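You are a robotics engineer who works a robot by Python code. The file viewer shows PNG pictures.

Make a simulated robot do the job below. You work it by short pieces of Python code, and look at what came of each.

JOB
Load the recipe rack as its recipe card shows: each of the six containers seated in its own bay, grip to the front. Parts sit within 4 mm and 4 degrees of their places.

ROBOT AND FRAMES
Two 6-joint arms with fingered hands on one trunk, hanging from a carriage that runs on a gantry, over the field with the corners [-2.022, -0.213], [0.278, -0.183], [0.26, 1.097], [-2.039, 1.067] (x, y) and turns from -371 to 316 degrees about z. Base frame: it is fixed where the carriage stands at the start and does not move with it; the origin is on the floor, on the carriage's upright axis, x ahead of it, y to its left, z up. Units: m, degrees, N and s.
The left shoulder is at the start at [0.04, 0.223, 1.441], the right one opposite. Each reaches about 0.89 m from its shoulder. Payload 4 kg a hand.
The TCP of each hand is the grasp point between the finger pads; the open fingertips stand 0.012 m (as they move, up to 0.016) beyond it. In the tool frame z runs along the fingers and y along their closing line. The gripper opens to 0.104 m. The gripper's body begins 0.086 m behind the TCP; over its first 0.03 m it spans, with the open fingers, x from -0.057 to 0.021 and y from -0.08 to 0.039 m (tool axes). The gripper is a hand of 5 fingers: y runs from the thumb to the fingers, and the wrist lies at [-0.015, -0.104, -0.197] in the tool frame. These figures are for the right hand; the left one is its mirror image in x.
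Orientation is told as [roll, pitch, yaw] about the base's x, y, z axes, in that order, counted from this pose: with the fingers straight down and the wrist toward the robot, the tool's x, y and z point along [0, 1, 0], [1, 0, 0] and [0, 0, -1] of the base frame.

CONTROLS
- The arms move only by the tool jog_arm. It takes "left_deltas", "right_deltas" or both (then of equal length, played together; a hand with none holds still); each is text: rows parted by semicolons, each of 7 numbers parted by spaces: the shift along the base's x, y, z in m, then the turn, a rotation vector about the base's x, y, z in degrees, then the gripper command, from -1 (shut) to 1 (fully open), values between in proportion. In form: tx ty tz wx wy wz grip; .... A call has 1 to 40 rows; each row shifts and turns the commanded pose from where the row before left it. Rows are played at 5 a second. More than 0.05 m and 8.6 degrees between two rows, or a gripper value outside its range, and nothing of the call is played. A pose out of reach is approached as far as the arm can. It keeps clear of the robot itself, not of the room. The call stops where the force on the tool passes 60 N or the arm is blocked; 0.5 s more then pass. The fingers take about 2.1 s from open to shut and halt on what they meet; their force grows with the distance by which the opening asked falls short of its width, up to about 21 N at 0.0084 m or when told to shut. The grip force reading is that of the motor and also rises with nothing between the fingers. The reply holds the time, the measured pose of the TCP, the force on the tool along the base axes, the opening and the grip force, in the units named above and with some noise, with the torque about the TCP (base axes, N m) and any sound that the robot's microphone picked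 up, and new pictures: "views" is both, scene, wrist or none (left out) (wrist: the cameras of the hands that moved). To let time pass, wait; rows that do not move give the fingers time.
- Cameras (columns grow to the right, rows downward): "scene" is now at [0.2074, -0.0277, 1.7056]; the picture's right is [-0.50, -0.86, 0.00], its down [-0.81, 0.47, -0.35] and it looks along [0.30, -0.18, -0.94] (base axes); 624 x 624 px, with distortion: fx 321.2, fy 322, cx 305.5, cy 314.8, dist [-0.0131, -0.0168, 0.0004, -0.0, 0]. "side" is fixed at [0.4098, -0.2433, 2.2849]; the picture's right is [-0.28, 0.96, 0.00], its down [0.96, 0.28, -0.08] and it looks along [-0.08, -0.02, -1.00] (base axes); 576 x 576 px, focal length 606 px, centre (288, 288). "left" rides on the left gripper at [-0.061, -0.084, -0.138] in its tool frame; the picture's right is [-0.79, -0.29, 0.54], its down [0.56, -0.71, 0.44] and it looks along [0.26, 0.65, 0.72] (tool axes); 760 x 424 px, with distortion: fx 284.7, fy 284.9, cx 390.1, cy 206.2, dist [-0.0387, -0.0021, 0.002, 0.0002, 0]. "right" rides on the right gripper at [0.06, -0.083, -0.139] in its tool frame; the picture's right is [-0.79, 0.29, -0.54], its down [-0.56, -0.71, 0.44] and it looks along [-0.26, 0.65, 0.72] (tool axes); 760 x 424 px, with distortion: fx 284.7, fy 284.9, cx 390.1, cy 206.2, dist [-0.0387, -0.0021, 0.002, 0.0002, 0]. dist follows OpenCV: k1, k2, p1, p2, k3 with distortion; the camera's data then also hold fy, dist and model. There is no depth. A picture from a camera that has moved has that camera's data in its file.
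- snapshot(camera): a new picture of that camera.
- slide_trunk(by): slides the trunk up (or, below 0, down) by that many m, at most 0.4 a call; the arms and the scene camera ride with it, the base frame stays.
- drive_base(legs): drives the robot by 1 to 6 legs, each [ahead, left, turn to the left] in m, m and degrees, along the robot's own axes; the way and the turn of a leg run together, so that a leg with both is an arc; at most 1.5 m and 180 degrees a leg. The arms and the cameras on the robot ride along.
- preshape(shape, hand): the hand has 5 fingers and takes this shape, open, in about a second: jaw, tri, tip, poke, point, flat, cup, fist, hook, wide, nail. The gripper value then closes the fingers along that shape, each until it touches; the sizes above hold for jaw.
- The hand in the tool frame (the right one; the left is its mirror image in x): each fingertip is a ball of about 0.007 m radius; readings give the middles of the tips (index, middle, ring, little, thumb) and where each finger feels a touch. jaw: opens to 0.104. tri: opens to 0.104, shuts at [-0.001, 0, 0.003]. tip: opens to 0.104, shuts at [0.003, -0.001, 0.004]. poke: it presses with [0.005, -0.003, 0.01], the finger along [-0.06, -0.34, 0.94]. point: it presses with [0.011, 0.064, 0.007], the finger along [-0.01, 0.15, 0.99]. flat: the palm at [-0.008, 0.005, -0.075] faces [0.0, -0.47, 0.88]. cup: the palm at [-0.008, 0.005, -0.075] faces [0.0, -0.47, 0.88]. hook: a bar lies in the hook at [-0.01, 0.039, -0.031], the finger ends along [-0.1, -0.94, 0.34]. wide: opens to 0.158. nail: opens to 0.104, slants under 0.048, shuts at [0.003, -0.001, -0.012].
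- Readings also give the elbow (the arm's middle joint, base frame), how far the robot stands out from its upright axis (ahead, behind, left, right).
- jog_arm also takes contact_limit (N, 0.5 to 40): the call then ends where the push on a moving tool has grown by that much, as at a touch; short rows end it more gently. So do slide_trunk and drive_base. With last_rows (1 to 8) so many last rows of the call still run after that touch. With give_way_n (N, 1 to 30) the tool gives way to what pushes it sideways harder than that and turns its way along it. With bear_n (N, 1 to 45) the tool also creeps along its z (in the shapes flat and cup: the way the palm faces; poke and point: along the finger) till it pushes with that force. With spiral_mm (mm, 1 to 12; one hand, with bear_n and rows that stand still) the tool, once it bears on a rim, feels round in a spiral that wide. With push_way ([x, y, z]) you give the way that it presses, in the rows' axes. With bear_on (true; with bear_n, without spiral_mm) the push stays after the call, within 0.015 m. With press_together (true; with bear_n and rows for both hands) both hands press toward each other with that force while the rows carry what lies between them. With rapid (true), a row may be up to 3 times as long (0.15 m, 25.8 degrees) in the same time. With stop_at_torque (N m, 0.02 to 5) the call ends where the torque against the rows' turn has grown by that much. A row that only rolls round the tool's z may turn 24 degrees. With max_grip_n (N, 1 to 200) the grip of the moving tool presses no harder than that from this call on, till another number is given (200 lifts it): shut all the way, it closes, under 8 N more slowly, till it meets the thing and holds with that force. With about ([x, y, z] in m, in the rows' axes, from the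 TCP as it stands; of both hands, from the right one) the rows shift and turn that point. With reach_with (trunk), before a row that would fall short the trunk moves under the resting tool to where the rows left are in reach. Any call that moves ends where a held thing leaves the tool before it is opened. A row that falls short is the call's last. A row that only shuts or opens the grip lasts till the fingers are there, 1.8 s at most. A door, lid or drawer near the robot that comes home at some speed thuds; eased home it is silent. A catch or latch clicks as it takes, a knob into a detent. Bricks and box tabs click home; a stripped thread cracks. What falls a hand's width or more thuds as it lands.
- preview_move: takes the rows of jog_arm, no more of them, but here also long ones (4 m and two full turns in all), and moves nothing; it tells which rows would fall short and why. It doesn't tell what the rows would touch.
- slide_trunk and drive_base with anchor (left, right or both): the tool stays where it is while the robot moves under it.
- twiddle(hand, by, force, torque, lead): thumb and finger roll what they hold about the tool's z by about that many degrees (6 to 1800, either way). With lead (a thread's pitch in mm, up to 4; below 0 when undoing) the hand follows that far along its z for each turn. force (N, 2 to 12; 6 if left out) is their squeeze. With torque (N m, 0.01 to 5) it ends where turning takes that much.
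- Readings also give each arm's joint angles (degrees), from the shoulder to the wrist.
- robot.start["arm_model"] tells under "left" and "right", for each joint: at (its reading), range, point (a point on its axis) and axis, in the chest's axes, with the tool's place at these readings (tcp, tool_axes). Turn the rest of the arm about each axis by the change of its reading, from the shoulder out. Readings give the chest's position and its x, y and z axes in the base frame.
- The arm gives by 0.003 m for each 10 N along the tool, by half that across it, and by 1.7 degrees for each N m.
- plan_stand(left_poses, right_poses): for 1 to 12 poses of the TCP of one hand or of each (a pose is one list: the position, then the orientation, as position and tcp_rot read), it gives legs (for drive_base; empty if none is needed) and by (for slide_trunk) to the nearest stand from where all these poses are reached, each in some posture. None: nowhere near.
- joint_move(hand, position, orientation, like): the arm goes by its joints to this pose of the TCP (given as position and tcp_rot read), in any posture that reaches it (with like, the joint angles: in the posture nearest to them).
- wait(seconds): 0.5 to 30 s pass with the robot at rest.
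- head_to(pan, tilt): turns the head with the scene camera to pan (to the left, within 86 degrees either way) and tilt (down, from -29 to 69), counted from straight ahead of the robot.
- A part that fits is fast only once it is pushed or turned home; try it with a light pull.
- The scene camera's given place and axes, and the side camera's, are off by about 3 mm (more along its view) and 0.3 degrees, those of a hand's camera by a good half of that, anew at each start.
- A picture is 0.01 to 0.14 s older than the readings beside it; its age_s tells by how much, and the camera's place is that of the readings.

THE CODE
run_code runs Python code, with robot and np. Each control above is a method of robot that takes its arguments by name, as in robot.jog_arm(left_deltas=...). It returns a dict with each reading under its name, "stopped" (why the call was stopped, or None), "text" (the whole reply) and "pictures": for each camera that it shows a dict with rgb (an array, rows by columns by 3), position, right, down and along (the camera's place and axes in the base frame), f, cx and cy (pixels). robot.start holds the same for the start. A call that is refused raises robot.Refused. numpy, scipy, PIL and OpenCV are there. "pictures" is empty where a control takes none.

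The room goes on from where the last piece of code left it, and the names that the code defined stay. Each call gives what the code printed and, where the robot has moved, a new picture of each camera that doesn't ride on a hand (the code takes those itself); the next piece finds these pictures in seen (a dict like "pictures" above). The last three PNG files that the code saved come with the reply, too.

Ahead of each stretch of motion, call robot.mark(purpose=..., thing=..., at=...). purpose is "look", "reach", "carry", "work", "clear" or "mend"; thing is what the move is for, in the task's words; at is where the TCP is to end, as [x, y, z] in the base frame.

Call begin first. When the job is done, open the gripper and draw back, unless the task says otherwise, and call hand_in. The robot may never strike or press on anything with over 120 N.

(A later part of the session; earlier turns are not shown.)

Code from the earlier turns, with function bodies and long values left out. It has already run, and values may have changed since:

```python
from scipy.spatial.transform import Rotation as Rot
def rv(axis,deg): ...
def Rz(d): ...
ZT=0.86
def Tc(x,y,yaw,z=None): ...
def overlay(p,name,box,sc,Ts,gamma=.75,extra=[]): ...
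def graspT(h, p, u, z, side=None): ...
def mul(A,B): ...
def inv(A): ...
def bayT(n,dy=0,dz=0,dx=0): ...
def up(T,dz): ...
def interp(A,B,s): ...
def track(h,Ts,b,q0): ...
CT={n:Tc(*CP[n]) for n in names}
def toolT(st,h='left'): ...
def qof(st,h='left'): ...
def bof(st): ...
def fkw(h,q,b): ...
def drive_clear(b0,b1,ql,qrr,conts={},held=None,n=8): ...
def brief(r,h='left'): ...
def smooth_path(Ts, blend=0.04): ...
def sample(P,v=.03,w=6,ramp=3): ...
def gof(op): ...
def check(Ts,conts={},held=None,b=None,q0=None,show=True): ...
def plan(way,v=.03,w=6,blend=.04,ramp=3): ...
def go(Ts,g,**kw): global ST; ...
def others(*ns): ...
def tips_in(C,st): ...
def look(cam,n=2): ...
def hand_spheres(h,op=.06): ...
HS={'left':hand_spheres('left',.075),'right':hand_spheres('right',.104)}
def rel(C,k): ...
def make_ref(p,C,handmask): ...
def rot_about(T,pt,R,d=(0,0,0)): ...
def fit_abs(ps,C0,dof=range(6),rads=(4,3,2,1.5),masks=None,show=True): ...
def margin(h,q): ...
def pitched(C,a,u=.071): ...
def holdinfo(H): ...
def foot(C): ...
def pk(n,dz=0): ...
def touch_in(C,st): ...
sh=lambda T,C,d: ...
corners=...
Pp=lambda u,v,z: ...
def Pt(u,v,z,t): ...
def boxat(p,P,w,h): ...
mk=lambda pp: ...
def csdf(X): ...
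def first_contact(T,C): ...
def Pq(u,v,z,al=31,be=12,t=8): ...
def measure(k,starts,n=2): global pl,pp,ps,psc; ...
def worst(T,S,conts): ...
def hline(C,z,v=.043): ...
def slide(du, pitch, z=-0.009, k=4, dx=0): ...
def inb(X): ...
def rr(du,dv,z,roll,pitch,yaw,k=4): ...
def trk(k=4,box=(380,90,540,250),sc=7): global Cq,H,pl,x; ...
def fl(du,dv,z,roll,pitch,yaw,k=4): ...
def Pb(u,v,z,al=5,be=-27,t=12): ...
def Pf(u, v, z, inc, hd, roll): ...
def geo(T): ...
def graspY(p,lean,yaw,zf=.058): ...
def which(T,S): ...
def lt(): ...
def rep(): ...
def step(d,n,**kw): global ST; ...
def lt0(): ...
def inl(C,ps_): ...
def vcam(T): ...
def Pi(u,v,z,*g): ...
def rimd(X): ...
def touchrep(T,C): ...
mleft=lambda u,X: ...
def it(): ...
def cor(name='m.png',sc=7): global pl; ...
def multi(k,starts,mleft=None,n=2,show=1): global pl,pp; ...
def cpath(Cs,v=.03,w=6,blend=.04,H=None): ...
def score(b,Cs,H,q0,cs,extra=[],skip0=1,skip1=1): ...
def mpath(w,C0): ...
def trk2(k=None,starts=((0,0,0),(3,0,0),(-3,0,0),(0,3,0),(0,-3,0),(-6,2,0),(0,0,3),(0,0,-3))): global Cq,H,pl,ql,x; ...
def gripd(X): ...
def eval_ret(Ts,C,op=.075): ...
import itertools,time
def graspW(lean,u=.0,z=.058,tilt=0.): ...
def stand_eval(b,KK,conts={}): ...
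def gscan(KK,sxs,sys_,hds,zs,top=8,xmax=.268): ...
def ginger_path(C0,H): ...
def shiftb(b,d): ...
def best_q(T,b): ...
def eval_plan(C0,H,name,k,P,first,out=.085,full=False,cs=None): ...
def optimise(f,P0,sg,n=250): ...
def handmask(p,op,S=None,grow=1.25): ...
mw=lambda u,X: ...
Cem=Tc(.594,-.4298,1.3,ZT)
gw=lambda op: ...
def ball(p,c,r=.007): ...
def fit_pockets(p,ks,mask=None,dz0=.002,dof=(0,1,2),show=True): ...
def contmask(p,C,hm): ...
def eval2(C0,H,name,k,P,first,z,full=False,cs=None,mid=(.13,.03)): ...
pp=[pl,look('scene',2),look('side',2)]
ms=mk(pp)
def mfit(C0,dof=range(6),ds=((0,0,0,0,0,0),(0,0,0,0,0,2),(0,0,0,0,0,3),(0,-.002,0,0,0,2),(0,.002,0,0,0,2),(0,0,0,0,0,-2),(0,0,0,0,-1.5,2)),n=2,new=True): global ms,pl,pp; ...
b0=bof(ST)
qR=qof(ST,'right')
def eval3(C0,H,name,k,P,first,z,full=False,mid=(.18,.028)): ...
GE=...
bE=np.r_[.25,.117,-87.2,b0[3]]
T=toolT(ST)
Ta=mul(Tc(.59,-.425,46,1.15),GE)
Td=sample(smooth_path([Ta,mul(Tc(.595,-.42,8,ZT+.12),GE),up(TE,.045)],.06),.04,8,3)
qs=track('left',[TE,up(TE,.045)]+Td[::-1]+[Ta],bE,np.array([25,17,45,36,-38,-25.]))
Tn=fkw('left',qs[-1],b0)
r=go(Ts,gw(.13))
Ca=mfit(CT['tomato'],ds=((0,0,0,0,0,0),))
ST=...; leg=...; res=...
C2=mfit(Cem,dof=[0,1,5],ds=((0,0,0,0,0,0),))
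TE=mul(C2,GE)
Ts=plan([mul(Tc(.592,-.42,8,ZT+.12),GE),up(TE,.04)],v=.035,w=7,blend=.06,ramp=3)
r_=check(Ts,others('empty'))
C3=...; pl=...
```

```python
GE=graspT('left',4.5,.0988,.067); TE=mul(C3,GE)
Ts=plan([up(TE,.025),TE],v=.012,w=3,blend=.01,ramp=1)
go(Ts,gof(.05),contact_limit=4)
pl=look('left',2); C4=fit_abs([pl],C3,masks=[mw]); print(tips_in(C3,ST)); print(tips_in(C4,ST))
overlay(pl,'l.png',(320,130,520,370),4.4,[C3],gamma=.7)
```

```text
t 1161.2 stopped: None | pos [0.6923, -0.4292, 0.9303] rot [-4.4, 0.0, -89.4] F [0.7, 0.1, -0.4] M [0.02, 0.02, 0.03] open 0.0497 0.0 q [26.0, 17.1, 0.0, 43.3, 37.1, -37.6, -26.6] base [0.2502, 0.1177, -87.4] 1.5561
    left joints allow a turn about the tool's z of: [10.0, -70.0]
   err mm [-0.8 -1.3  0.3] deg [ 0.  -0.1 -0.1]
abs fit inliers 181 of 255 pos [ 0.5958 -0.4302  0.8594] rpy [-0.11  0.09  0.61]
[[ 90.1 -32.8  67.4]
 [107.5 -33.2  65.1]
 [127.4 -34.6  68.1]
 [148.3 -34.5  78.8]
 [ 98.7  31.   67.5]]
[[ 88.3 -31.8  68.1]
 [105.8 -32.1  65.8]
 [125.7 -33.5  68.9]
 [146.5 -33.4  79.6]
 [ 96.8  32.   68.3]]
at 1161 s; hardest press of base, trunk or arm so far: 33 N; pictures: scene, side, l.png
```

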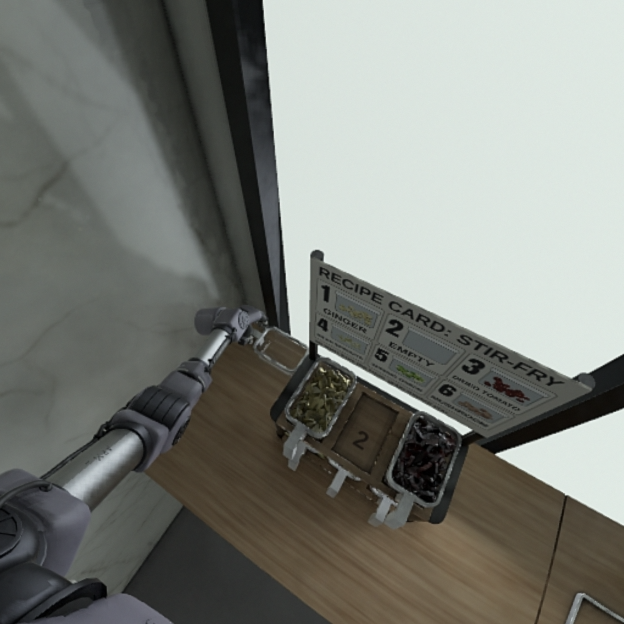

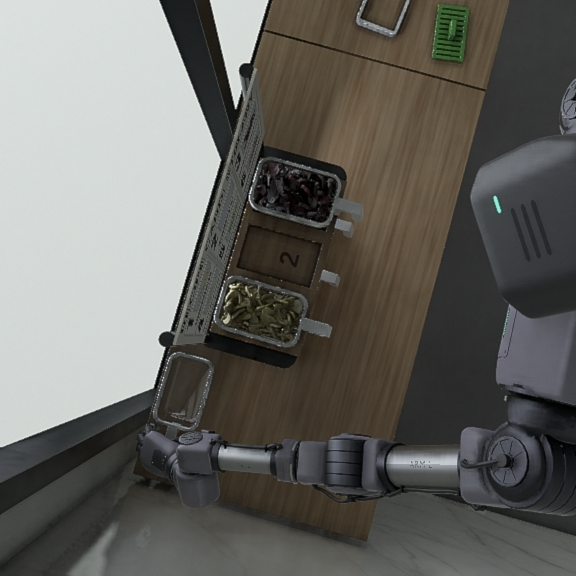

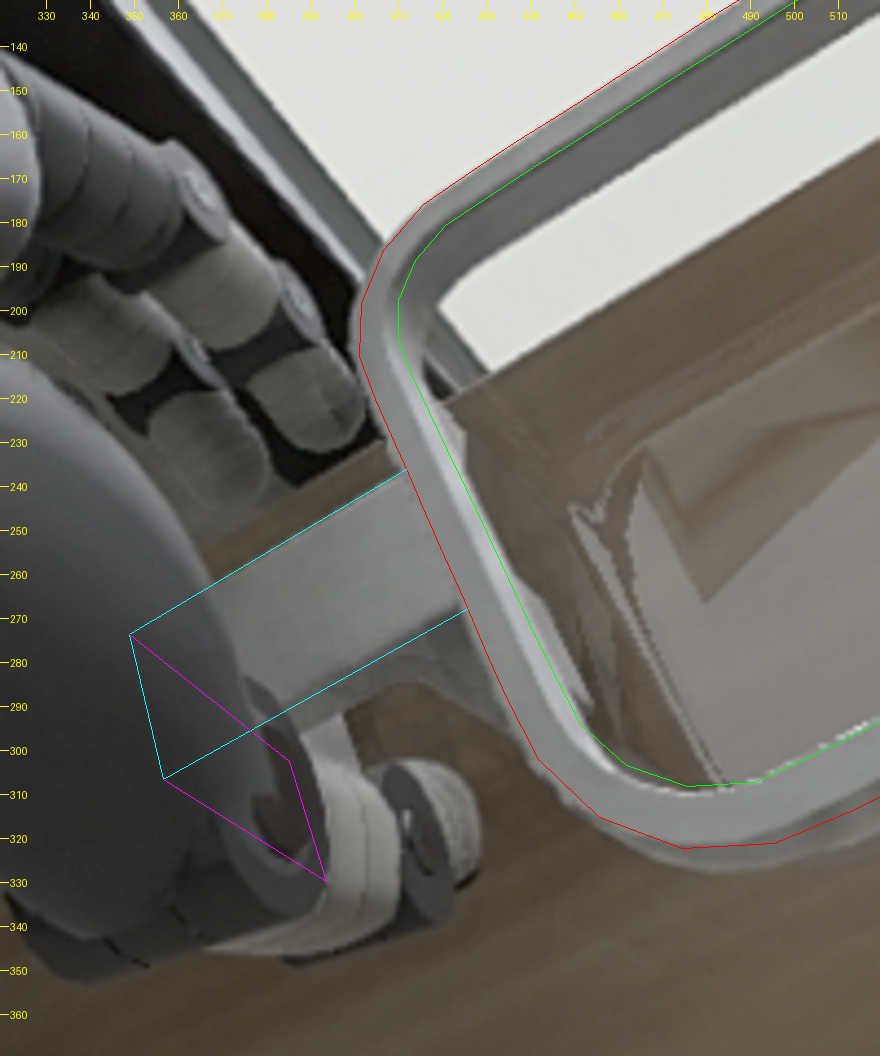

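```python
T=toolT(ST); Cg=interp(C3,C4,.6)
Ts=[sh(T,Cg,np.array([.0015,.0003,-.0012])*min(1,(i+1)/2)) for i in range(10)]
go(Ts,np.r_[np.linspace(gof(.044),gof(.018),5),[-1]*5])
pl=look('left',2); HW=handmask(pl,.022); Cq=mfit(Cg,ds=((0,0,0,0,0,0),(0,0,0,0,0,2),(0,0,0,0,0,-2),(0,0,0,2,0,0),(0,0,0,-2,0,0))); print(tips_in(Cq,ST)); print(touch_in(Cq,ST))
overlay(pl,'l.png',(300,60,760,400),2.5,[Cq],gamma=.7)
```

```text
t 1164.6 stopped: None | pos [0.6953, -0.4279, 0.9282] rot [-4.4, 0.0, -89.5] F [-0.5, -0.3, -0.1] M [0.02, 0.04, -0.03] open 0.021 21.5 q [26.5, 17.3, 0.0, 42.2, 38.0, -37.3, -27.7] base [0.2502, 0.1177, -87.4] 1.5561
    left_mean force: [0.01, -0.03, 0.0]
    left_touch: [[-0.0068, 0.0124, 0.0027], [0.0106, 0.0115, 0.0025], [0.0273, 0.0134, -0.0005], -, [-0.0007, -0.0103, 0.002]]
    right_mean force: [0.16, -0.03, 0.13]
    left joints allow a turn about the tool's z of: [10.0, -70.0]
   err mm [ 1.5  1.  -0.9] deg [-0.   0.  -0.1]
507 [ 0.5952 -0.4313  0.8587] [-0.63 -1.13  0.24]
494 [ 0.5952 -0.4311  0.8588] [-0.23 -1.14  0.65]
481 [ 0.5956 -0.4307  0.8591] [-0.29 -0.19 -0.12]
[[ 94.3 -13.8  64.8]
 [111.5 -15.   63.3]
 [128.  -15.5  64.8]
 [149.5 -11.3  74.6]
 [101.4  17.1  65.8]]
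[[94.5, -10.2, 65.4], [111.9, -9.2, 63.9], [128.8, -11.0, 65.3], None, [100.6, 12.6, 65.7]]
at 1165 s; hardest press of base, trunk or arm so far: 33 N; pictures: scene, side, l.png
```

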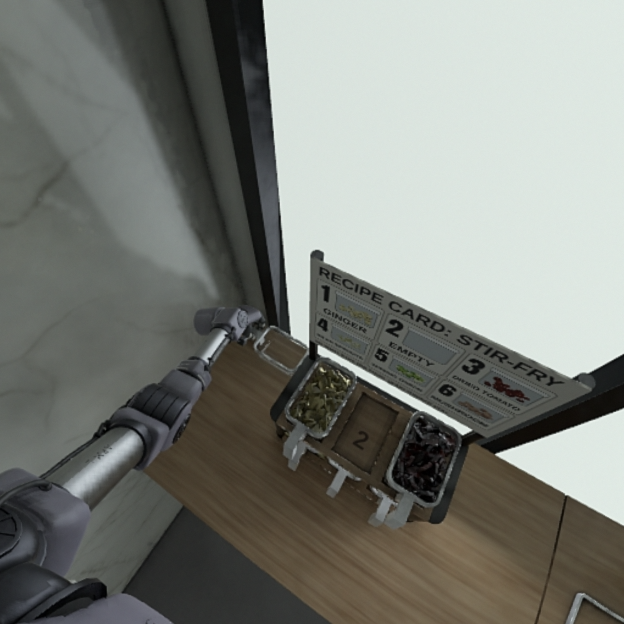

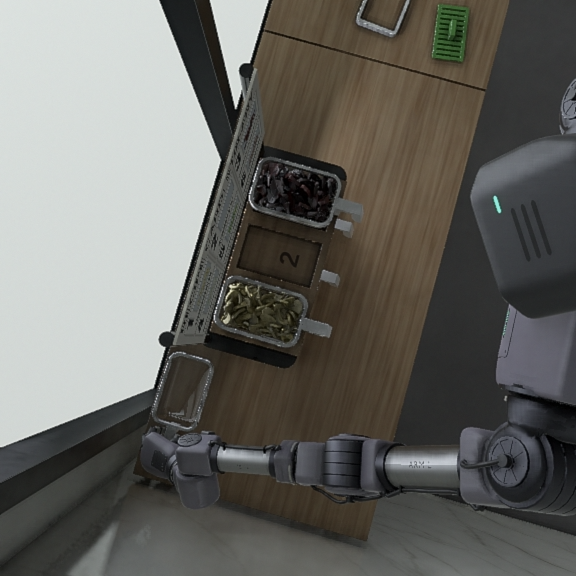

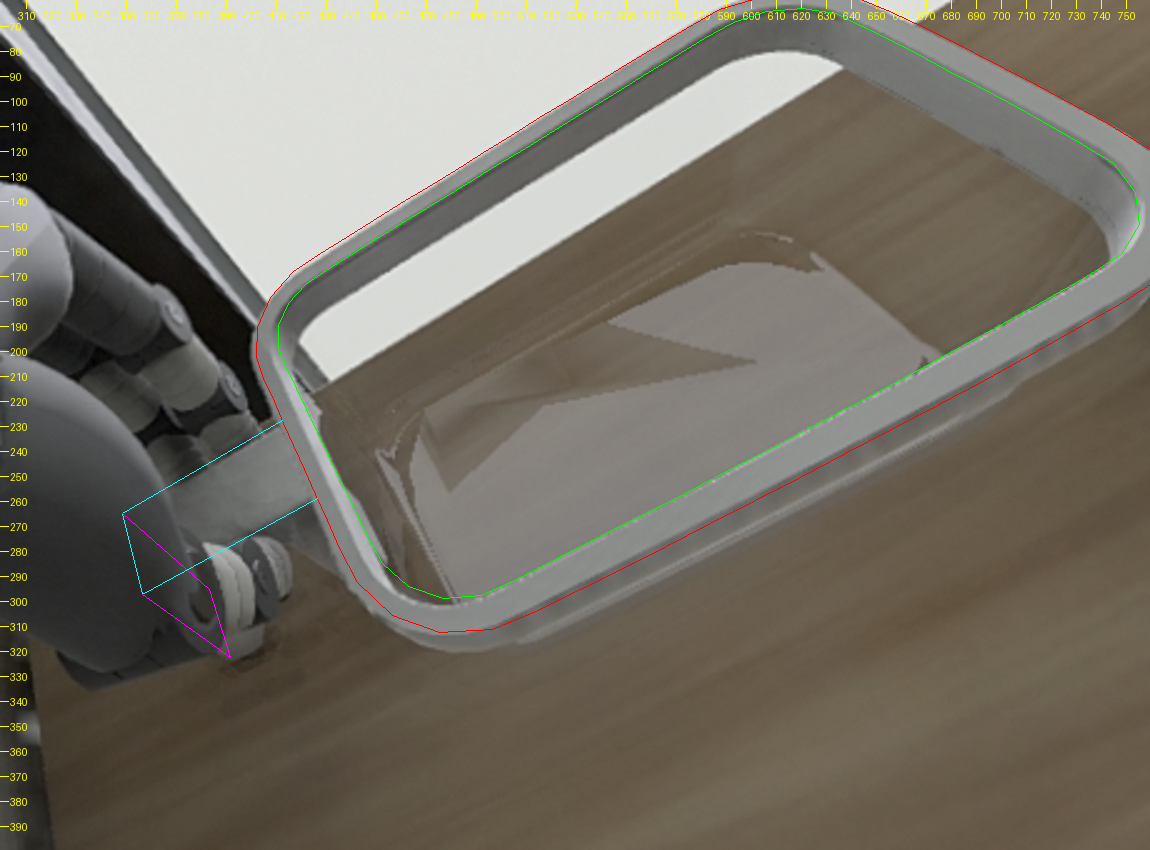

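```python
Cq=mfit(Tc(.5955,-.4305,.3,ZT),dof=[0,1,5],ds=((0,0,0,0,0,0),(0,0,0,0,0,1),(0,0,0,0,0,-1)),new=False)
H=mul(inv(Cq),toolT(ST)); ref=make_ref(pl,Cq,HW); x=np.zeros(6); print(len(ref['idx']))
HS['left']=hand_spheres('left',.025); b0=bof(ST)
robot.mark(purpose='carry',thing='empty container',at=mul(bayT(2,0,-.007),H)[1].round(3).tolist())
Ts=plan([mul(pitched(Tc(Cq[1][0]-.002,Cq[1][1]+.008,2,ZT+.028),1.5),H)],v=.009,w=2,ramp=2); r_=check(Ts,others('empty'),H)
go(Ts,-1); trk2()
time.sleep(1.0); trk2()
overlay(pl,'l.png',(300,60,760,400),2.5,[Cq],gamma=.7)
```

```text
481 [ 0.596  -0.4301  0.86  ] [ 0.    0.   -0.18]
481 [ 0.596  -0.4301  0.86  ] [ 0.    0.   -0.18]
477 [ 0.596  -0.4301  0.86  ] [ 0.    0.   -0.19]
287
rows 6 margin 30 maxstep 3.8 end [ 19.  19.  58.  34. -43. -16.] {'wall': 0.029, 'window': 0.051, 'table': 0.058, 'c:rack': 0.037, 'c:window': 0.049, 'c:table': 0.002}
t 1166.3 stopped: None | pos [0.6948, -0.4171, 0.9552] rot [-5.7, -0.3, -87.6] F [-0.3, 0.0, -1.0] M [0.02, -0.1, 0.02] open 0.0203 21.6 q [19.1, 18.9, 0.0, 57.5, 34.3, -43.1, -17.1] base [0.2502, 0.1177, -87.4] 1.5561
    left_touch: [[-0.0072, 0.0134, 0.0048], [0.0098, 0.0112, 0.0039], [0.0267, 0.0116, 0.0003], -, [-0.0002, -0.0096, 0.0021]]
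    left joints allow a turn about the tool's z of: [30.0, -90.0]
   err mm [-0.1 -1.  -0.2] deg [-0.31 -0.21 -0.28]
track: inliers 185 of 287 slip mm [-0.9  0.5  1.4] deg [ 2.59 -4.39  1.17]
p 2.7 yaw -89.6 lean -8.9 [0.0994 0.0011 0.0668]
[ 0.5993 -0.4202  0.883 ] [ 2.4 -3.2  2.8]
track: inliers 184 of 287 slip mm [-0.9  0.5  1.4] deg [ 2.6  -4.39  1.15]
p 2.7 yaw -89.6 lean -8.9 [0.0994 0.0011 0.0667]
[ 0.5993 -0.4202  0.883 ] [ 2.4 -3.2  2.8]
at 1166 s; hardest press of base, trunk or arm so far: 33 N; pictures: scene, side, l.png
```

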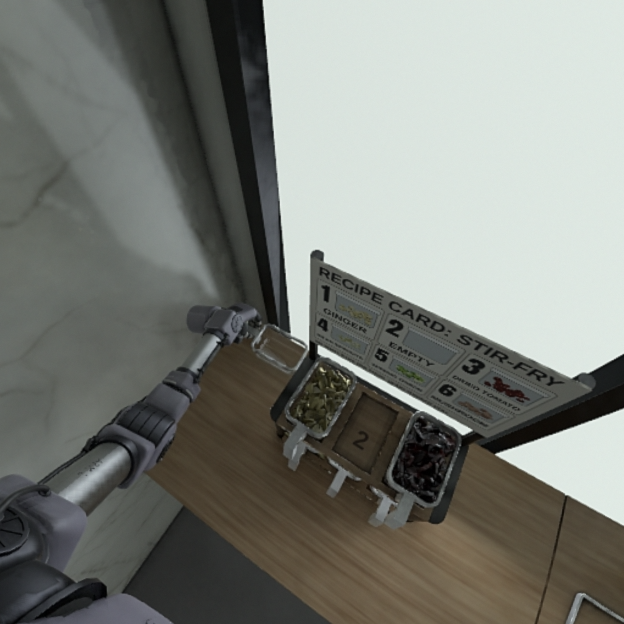

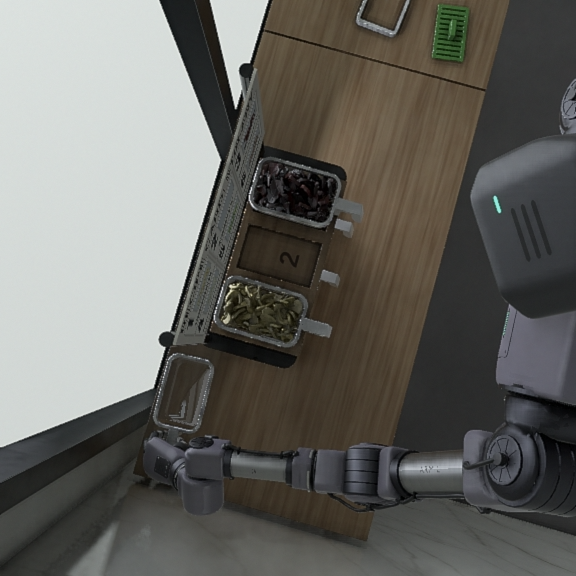

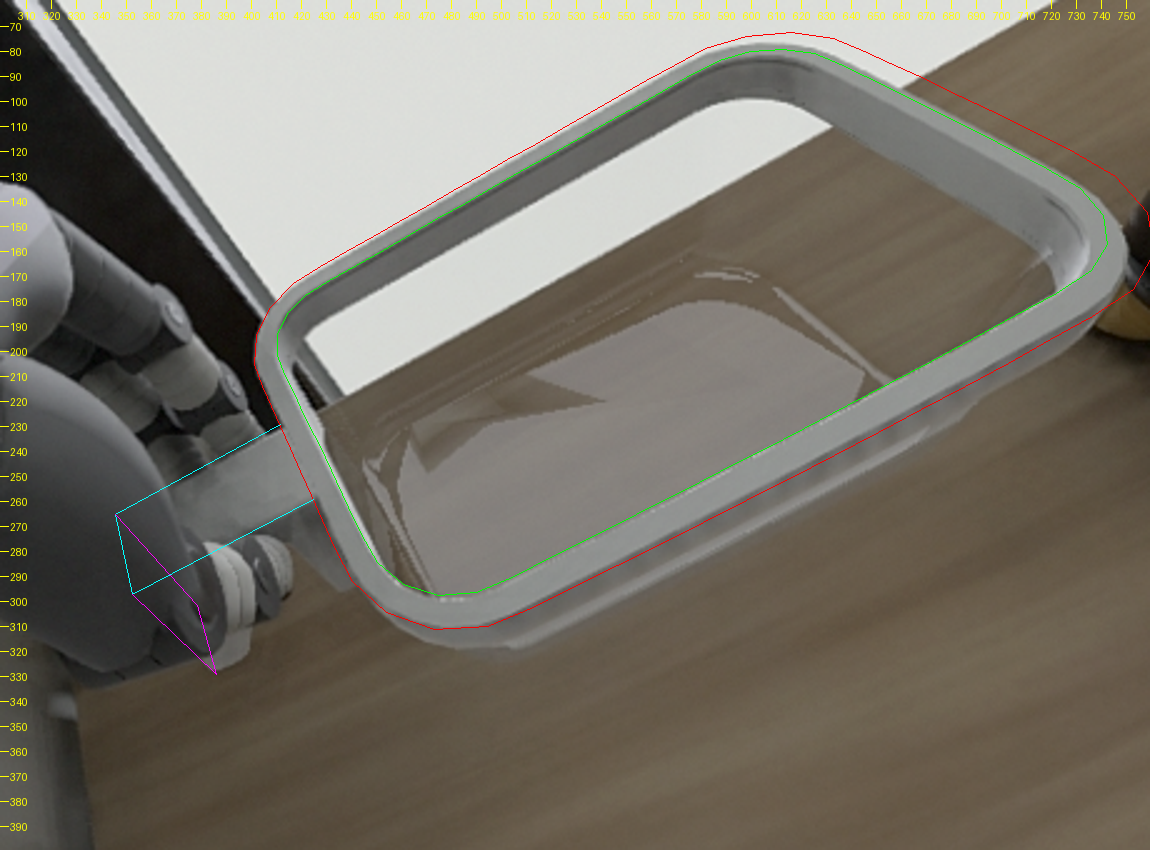

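```python
def piv(C,a,r=0,yw=0,u=.1):
    c=C[0]@[u,0,.066]+C[1]; return rot_about(C,c,rv(C[0][:,1],a)@rv(C[0][:,0],r)@Rz(yw))
def pfit(C0,ds,new=True,n=2):
    global pl,pp,ms
    if new: pl=look('left',n); pp=[pl,look('scene',n),look('side',n)]
    ms=mk(pp); m0=ms[0]; ms[0]=lambda u,X: mw(np.nan_to_num(u),X)&m0(u,X); out=[]
    for d in ds:
        C=fit_abs(pp,piv(C0,*d),masks=ms,show=False); out.append((inl(C,pp),C))
    out.sort(key=lambda o:-o[0])
    for s_,C in out[:3]: print(s_,C[1].round(4),Rot.from_matrix(C[0]).as_euler('xyz',degrees=True).round(2))
    return out[0][1]
Ca=pfit(Cq,[(a,r) for a in (0,-2,-4,-6) for r in (0,-2)]); print(tips_in(Ca,ST)); print(touch_in(Ca,ST))
print((np.array([[.071,.042,0],[-.071,.042,0],[.071,-.042,0],[-.071,-.042,0]])@Ca[0].T+Ca[1])[:,2]-ZT)
overlay(pl,'l.png',(300,60,760,400),2.5,[Ca],gamma=.7)
```

```text
551 [ 0.6003 -0.4244  0.8786] [ 0.24 -4.19  3.3 ]
550 [ 0.6003 -0.4244  0.8786] [ 0.24 -4.19  3.3 ]
516 [ 0.5973 -0.4212  0.8818] [ 2.03 -2.56  2.34]
[[ 93.  -15.   66.4]
 [109.5 -15.4  64.8]
 [126.6 -15.4  65.9]
 [148.2 -12.3  73.1]
 [ 99.7  15.4  67.5]]
[[92.0, -11.2, 66.1], [108.9, -9.2, 64.0], [126.2, -9.9, 64.7], None, [99.7, 11.7, 67.3]]
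[0.024  0.0136 0.0236 0.0133]
at 1166 s; hardest press of base, trunk or arm so far: 33 N; pictures: l.png
```

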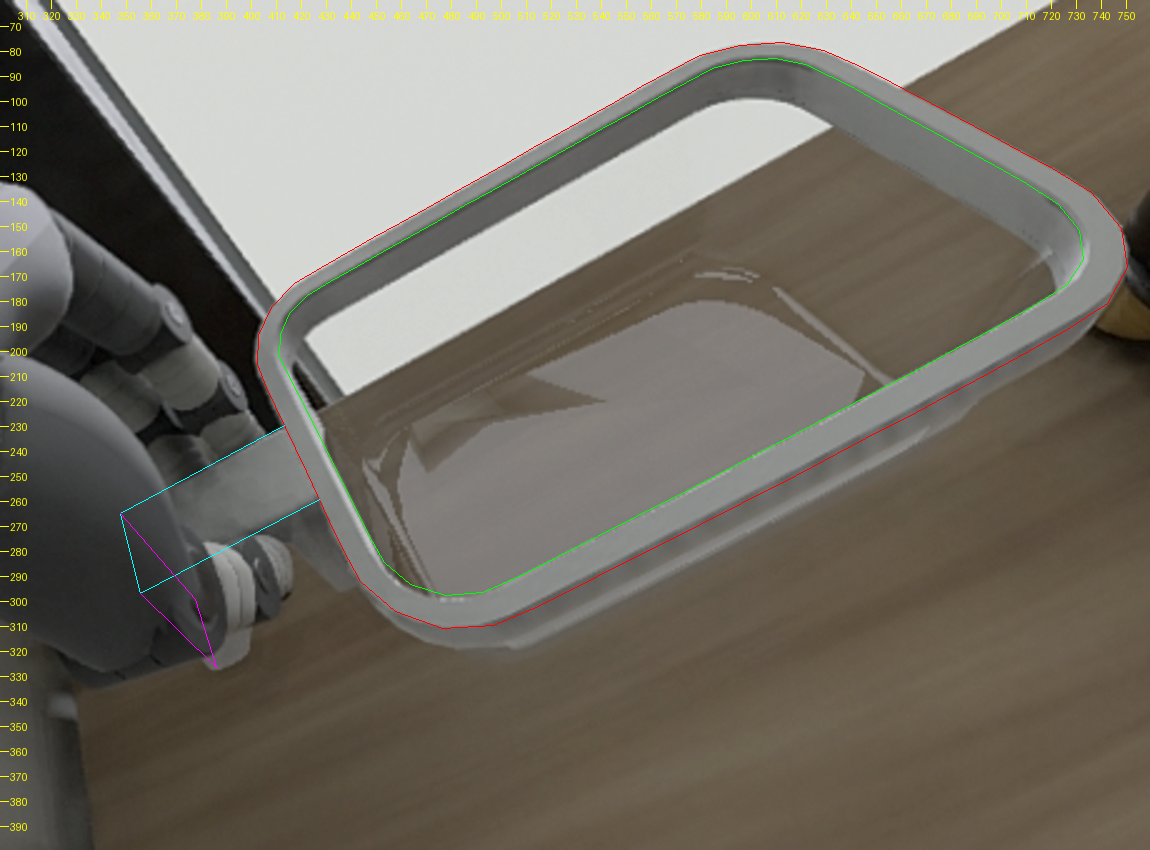

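```python
Cq=Ca; H=mul(inv(Cq),toolT(ST)); holdinfo(H); ref=make_ref(pl,Cq,HW); x=np.zeros(6); print(len(ref['idx']))
Ce=Tc(.625,-.384,55,1.0)
Ts=cpath([Cq,piv(Tc(.592,-.40,14,.935),-3),Ce],.025,5,.05,H); r_=check(Ts,others('empty'),H)
bm=np.r_[.143,.43,-83.3,b0[3]]; b2=np.r_[-.182,.42,-79.3,b0[3]]; qe=r_[0][-1]
for ba,bb in((b0,bm),(bm,b2)):
    leg,res=drive_clear(ba,bb,qe,qR,others('empty'),H,n=16); print(np.round(leg,3),{k:v for k,v in res.items() if v<.1})
Cd=mul(fkw('left',qe,b2),inv(H)); print(Cd[1])
T2=cpath([Cd,bayT(2,.19,.03),bayT(2,.05,.02),bayT(2,0,.012),bayT(2,0,-.007)],.03,6,.04,H); check(T2,others('empty'),H,b2,qe);
```

```text
p 0.6 yaw -89.1 lean -9.9 [0.1001 0.0021 0.0694]
303
rows 13 margin 35 maxstep 9.9 end [ -8.  16. 106. -11. -69.  63.] {'wall': 0.032, 'window': 0.066, 'c:rack': 0.029, 'c:wall': 0.077, 'c:window': 0.052, 'c:table': 0.02, 'c:sprouts': 0.074}
[-0.32 -0.08  4.1 ] {'l:wall': 0.055, 'c:rack': 0.031, 'c:window': 0.059, 'c:sprouts': 0.091, 'c:ginger': 0.077}
[-0.039 -0.323  4.   ] {'c:rack': 0.087, 'c:sprouts': 0.065, 'c:onion': 0.071, 'c:tomato': 0.097, 'c:ginger': 0.052}
[ 0.2616 -0.0232  1.    ]
rows 14 margin 18 maxstep 11.5 end [ 48.  -5.  40. -40. -77.  91.] {'rack': 0.051, 'tomato': 0.032, 'ginger': 0.032, 'c:rack': -0.007, 'c:onion': 0.07, 'c:tomato': 0.013, 'c:ginger': 0.013}
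at 1166 s; hardest press of base, trunk or arm so far: 33 N; pictures: none, as the robot has not moved
```

```python
go(Ts,-1); trk2()
Ca=pfit(Cq,[(0,0),(-2,0),(-4,0),(-2,-2)]); print(touch_in(Ca,ST)); holdinfo(mul(inv(Ca),toolT(ST)))
overlay(pl,'l.png',(300,60,760,400),2.5,[Ca],gamma=.7)
```

```text
t 1169.4 stopped: None | pos [0.68, -0.3002, 1.0685] rot [-10.1, -0.3, -35.8] F [0.3, 0.2, -1.0] M [0.11, -0.05, 0.01] open 0.0199 21.2 q [-8.1, 16.1, 0.0, 105.7, -10.7, -68.9, 62.5] base [0.2502, 0.1177, -87.4] 1.5561
    left_touch: [[-0.0071, 0.0125, 0.0037], [0.0097, 0.0116, 0.0026], [0.0263, 0.0118, 0.0001], -, [0.0, -0.009, 0.0018]]
    left joints allow a turn about the tool's z of: [170.0, -80.0]
   err mm [-0.7  0.6 -0.9] deg [0.   0.37 0.07]
track: inliers 272 of 303 slip mm [-0.1 -0.5 -0.7] deg [ 0.96 -0.72 -0.41]
p 1.6 yaw -89.6 lean -10.5 [0.1012 0.0036 0.0685]
[ 0.6233 -0.3835  0.9992] [ 1.3 -0.4 54.6]
520 [ 0.6231 -0.3831  0.9995] [ 1.41 -0.47 54.72]
463 [ 0.625  -0.3809  0.9976] [ 1.54 -2.66 55.26]
460 [ 0.6251 -0.381   0.9975] [ 1.48 -2.63 55.25]
[[93.4, -9.4, 66.2], [110.1, -8.7, 64.1], [126.8, -9.1, 63.6], None, [100.9, 12.0, 66.1]]
p 1.7 yaw -89.5 lean -10.6 [0.1011 0.0031 0.0681]
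at 1169 s; hardest press of base, trunk or arm so far: 33 N; pictures: scene, side, l.png
```

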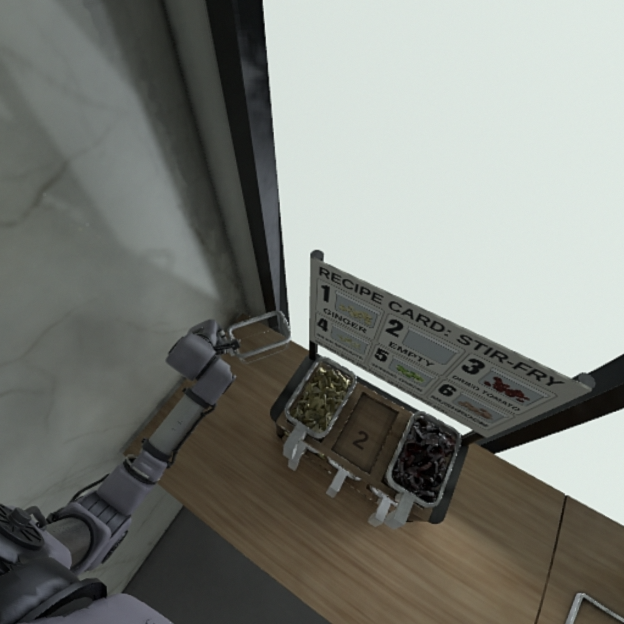

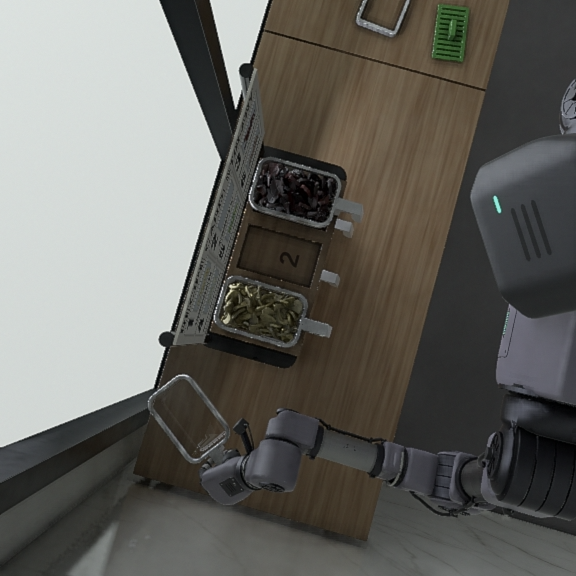

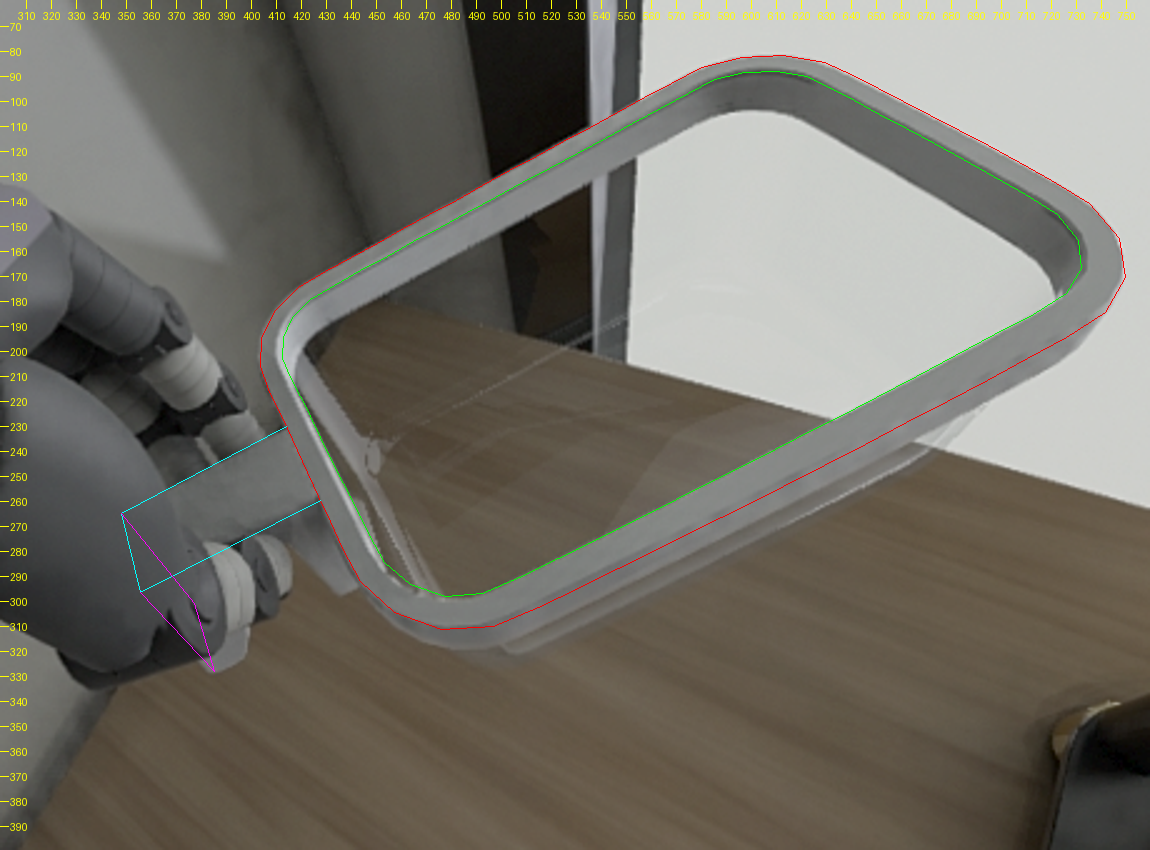

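```python
b0=bof(ST); legs=[]; ok=True
for ba,bb in((b0,bm),(bm,b2)):
    leg,res=drive_clear(ba,bb,qof(ST),qof(ST,'right'),others('empty'),H,n=16); legs.append(leg); print(np.round(leg,3),{k:v for k,v in res.items() if v<.1}); ok&=min(v for k,v in res.items() if k!='xmax')>.026
if ok:
    ST=robot.drive_base(legs=legs); brief(ST); trk2(2)
    Ca=pfit(Cq,[(0,0),(-2,0)]); rel(Ca,2); print(touch_in(Ca,ST))
    overlay(pl,'l.png',(0,0,760,424),1.6,[Ca,CT['tomato'],CT['ginger']],gamma=.7,extra=[pk(2,.002)])
```

```text
[-0.32 -0.08  4.1 ] {'l:wall': 0.057, 'c:rack': 0.028, 'c:window': 0.056, 'c:sprouts': 0.087, 'c:ginger': 0.073}
[-0.039 -0.323  4.   ] {'c:rack': 0.084, 'c:sprouts': 0.063, 'c:onion': 0.069, 'c:tomato': 0.093, 'c:ginger': 0.049}
t 1173.5 stopped: None | pos [0.3051, 0.0663, 1.0681] rot [-10.1, -0.2, -27.9] F [-0.8, 0.3, -1.0] M [0.12, -0.05, 0.03] open 0.0198 21.0 q [-8.2, 16.3, 0.0, 105.7, -10.5, -68.9, 62.5] base [-0.1809, 0.4184, -79.2] 1.5561
    left_touch: [[-0.007, 0.0116, 0.0036], [0.0108, 0.0117, 0.0028], [0.0271, 0.0115, 0.0011], -, [-0.0003, -0.0095, 0.0025]]
track: inliers 270 of 303 slip mm [ 0.1  0.2 -0.5] deg [ 0.39 -0.91 -0.32]
p 0.9 yaw -89.7 lean -10.7 [0.0996 0.0042 0.0677]
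vs bay 2 : out 280.8  right -2.0  up -98.0 mm; roll 0.66 pitch -0.65 yaw -28.34
[[357.4, 1.0, -96.8], [241.3, 63.7, -98.3], [320.4, -67.7, -97.7], [204.2, -5.0, -99.2]]
565 [ 0.2616 -0.0217  1.0005] [ 1.22 -1.23 62.83]
470 [ 0.2643 -0.0202  0.9978] [ 0.58 -3.19 63.23]
vs bay 2 : out 282.1  right -1.1  up -96.8 mm; roll 1.22 pitch -1.23 yaw -27.96
[[91.9, -8.7, 63.6], [109.5, -9.1, 60.9], [125.8, -9.1, 59.4], None, [98.9, 12.3, 62.8]]
at 1173 s; hardest press of base, trunk or arm so far: 33 N; pictures: scene, side, l.png
```

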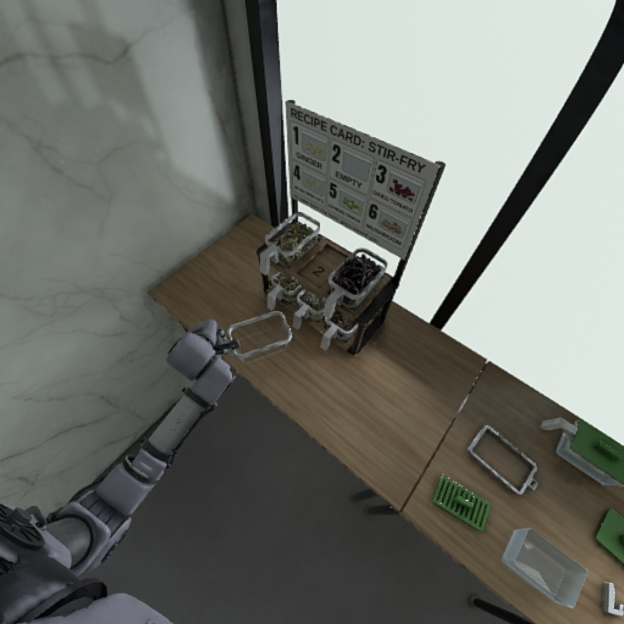

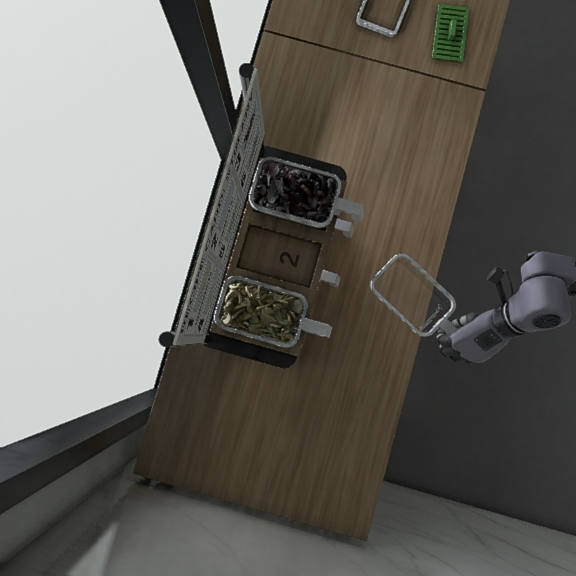

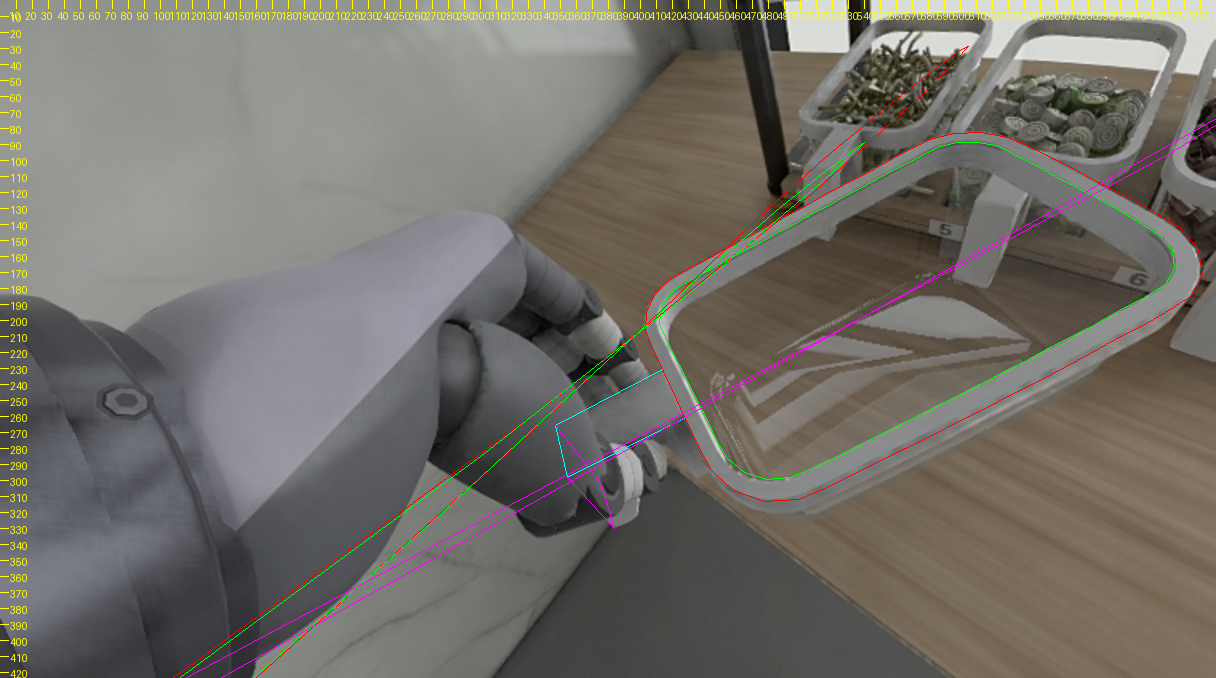

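```python
Cq=interp(Cq,Ca,.5); H=mul(inv(Cq),toolT(ST)); ref=make_ref(pl,Cq,HW); x=np.zeros(6)
Ts=plan([mul(pitched(bayT(2,.215,.024),1),H),mul(pitched(bayT(2,.15,.024),1.5),H)],v=.026,w=5,blend=.06,ramp=3); r_=check(Ts,others('empty'),H)
if r_ is not None and min(r_[1].values())>.015:
    go(Ts,-1); trk2(2)
    Ca=pfit(Cq,[(0,0),(-2,0)]); rel(Ca,2)
    overlay(pl,'l.png',(300,0,760,400),2.4,[Ca],gamma=.7,extra=[pk(2,.002)])
    for k in (1,3): C=fit_abs(pp[1:],bayT(k,0,-.007),masks=ms[1:],show=False); rel(C,k)
```

```text
rows 11 margin 19 maxstep 5.1 end [ 21.  -4.  93. -40. -93.  75.] {'c:rack': 0.027, 'c:onion': 0.071, 'c:tomato': 0.026, 'c:ginger': 0.026}
t 1176.7 stopped: None | pos [0.258, -0.053, 1.1875] rot [-12.4, -1.0, 0.3] F [0.1, -0.4, -1.4] M [0.07, 0.01, -0.01] open 0.0196 21.3 q [20.7, -4.3, 0.0, 93.0, -39.4, -92.9, 74.9] base [-0.1842, 0.4223, -79.3] 1.5561
    left_touch: [[-0.0066, 0.0125, 0.0018], [0.0102, 0.0114, 0.0023], [0.0268, 0.0104, 0.001], -, [0.0004, -0.0098, 0.0023]]
    left joints allow a turn about the tool's z of: [190.0, -40.0]
   err mm [ 0.7 -0.5  0.5] deg [0.13 0.17 0.02]
track: inliers 164 of 290 slip mm [-0.3  0.7  1.3] deg [ 1.38 -0.21  0.34]
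p 2.6 yaw -89.0 lean -11.2 [0.1016 0.0011 0.0664]
vs bay 2 : out 147.8  right 2.7  up 26.0 mm; roll 1.64 pitch 1.18 yaw 0.52
[[213.5, 42.3, 25.8], [81.5, 41.1, 28.5], [214.1, -35.6, 23.5], [82.2, -36.8, 26.3]]
613 [ 0.2628 -0.1543  1.12  ] [ 0.    0.31 91.88]
592 [ 0.2621 -0.1545  1.1205] [ 0.37  0.36 91.88]
vs bay 2 : out 149.4  right -0.5  up 22.8 mm; roll 0.00 pitch 0.31 yaw 1.09
vs bay 1 : out -0.2  right 0.0  up -8.3 mm; roll 0.28 pitch -0.81 yaw -0.82
vs bay 3 : out -1.4  right 0.8  up -7.6 mm; roll 0.19 pitch -0.03 yaw -0.24
at 1177 s; hardest press of base, trunk or arm so far: 33 N; pictures: scene, side, l.png
```

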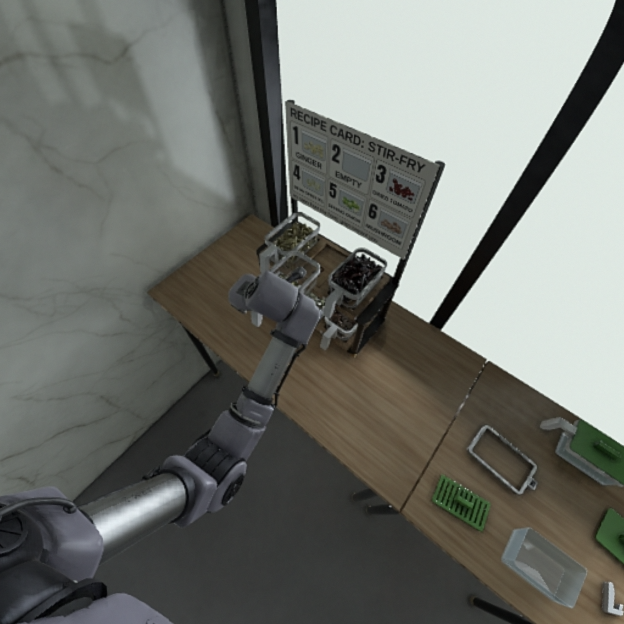

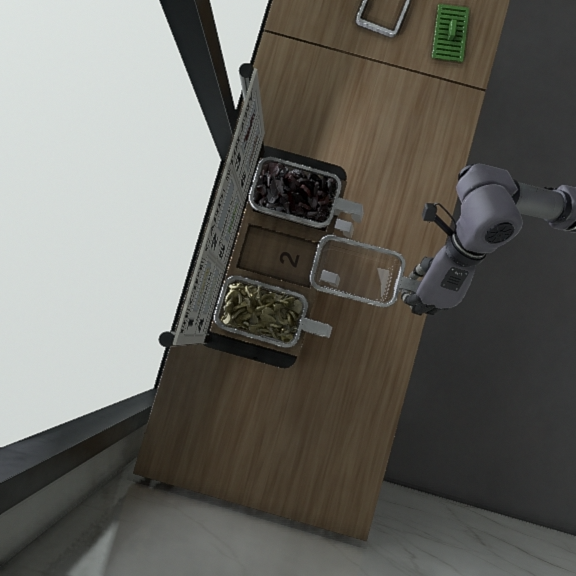

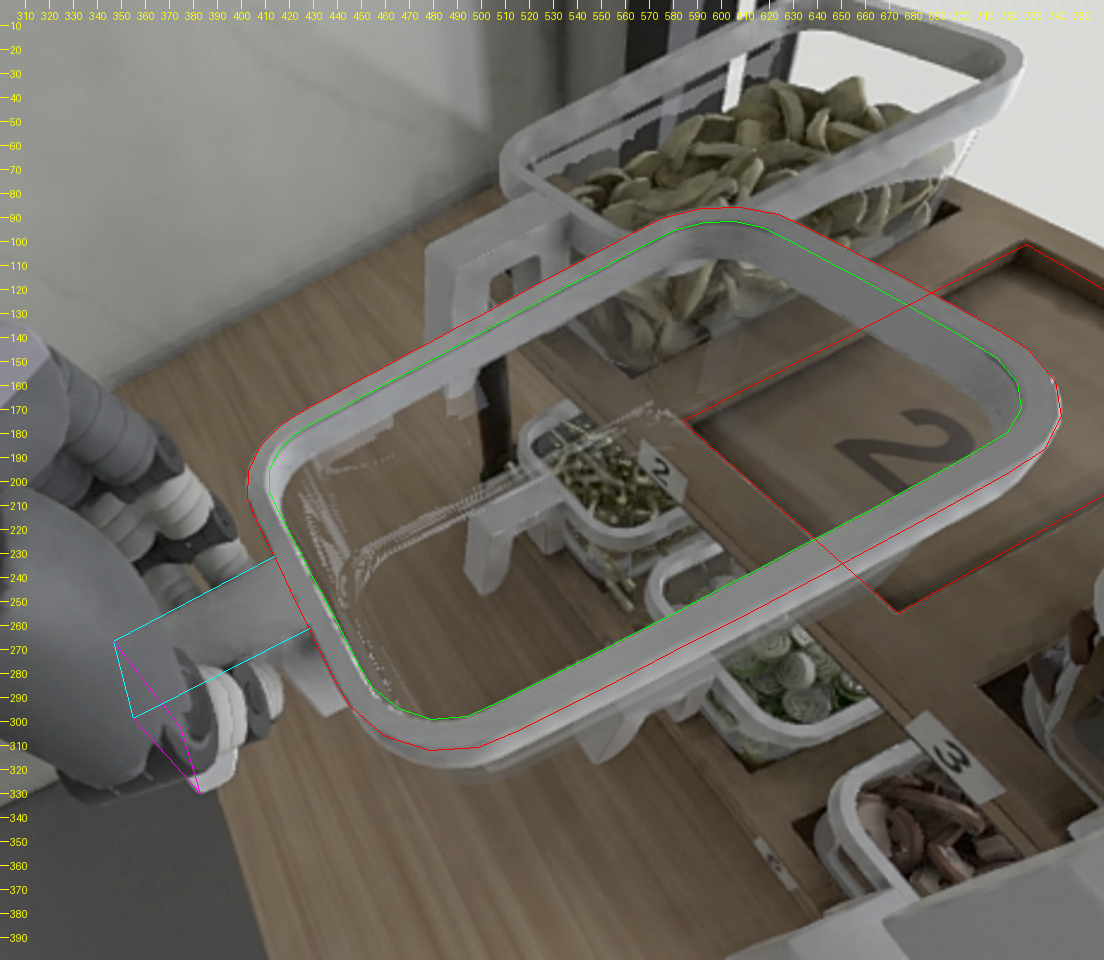

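```python
Cq=Ca; H=mul(inv(Cq),toolT(ST)); ref=make_ref(pl,Cq,HW); x=np.zeros(6)
Ts=plan([mul(pitched(bayT(2,.11,.019),1.2),H),mul(pitched(bayT(2,0.001,.010),1),H)],v=.018,w=2,blend=.03,ramp=3); r_=check(Ts,others('empty'),H)
go(Ts,-1); trk2(2)
Ca=pfit(Cq,[(0,0),(-1.5,0),(1.5,0)]); rel(Ca,2); print(corners(Ca,2))
fit_pockets(pl,(2,),lambda u,X:mw(u,X),dof=(0,1),dz0=.003)
overlay(pl,'l.png',(300,0,760,400),2.4,[Ca],gamma=.7,extra=[pk(2,.003),foot(Ca)])
```

```text
rows 12 margin 18 maxstep 5.7 end [ 45.  -5.  49. -40. -78.  89.] {'rack': 0.066, 'tomato': 0.041, 'ginger': 0.04, 'c:rack': 0.01, 'c:tomato': 0.014, 'c:ginger': 0.014}
t 1179.4 stopped: None | pos [0.2616, -0.2, 1.1769] rot [-13.4, -1.0, -0.9] F [0.6, 0.9, -0.8] M [0.07, 0.05, 0.01] open 0.019 20.4 q [44.3, -4.8, 0.0, 50.2, -39.9, -77.7, 88.4] base [-0.1842, 0.4223, -79.3] 1.5561
    left_touch: [[-0.0071, 0.0119, 0.003], [0.0098, 0.0115, 0.0037], [0.0269, 0.01, 0.0], -, [-0.0003, -0.0099, 0.002]]
    left joints allow a turn about the tool's z of: [150.0, -30.0]
   err mm [0.2 0.5 2.2] deg [-0.3   0.03 -0.13]
track: inliers 164 of 308 slip mm [-0.6  1.   1.9] deg [ 1.14 -0.98  0.81]
p 2.1 yaw -87.6 lean -12.9 [0.1022 0.0003 0.0676]
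vs bay 2 : out 1.0  right 1.1  up 12.9 mm; roll 1.12 pitch 0.43 yaw 0.67
[[66.6, 40.8, 13.2], [-65.4, 39.3, 14.2], [67.5, -37.2, 11.6], [-64.5, -38.7, 12.6]]
627 [ 0.2663 -0.3017  1.1073] [-0.26 -0.44 91.79]
614 [ 0.2661 -0.3019  1.1076] [-0.17 -0.26 91.71]
512 [ 0.2661 -0.3043  1.109 ] [-0.32  1.77 91.25]
vs bay 2 : out 2.0  right -2.0  up 10.1 mm; roll -0.26 pitch -0.44 yaw 1.00
[[67.3, 38.1, 10.4], [-64.6, 35.8, 9.4], [68.7, -39.9, 10.7], [-63.3, -42.2, 9.7]]
pocket offset out -1.2 right 0.1 up 3.0 inliers 51 of 67
at 1179 s; hardest press of base, trunk or arm so far: 33 N; pictures: scene, side, l.png
```

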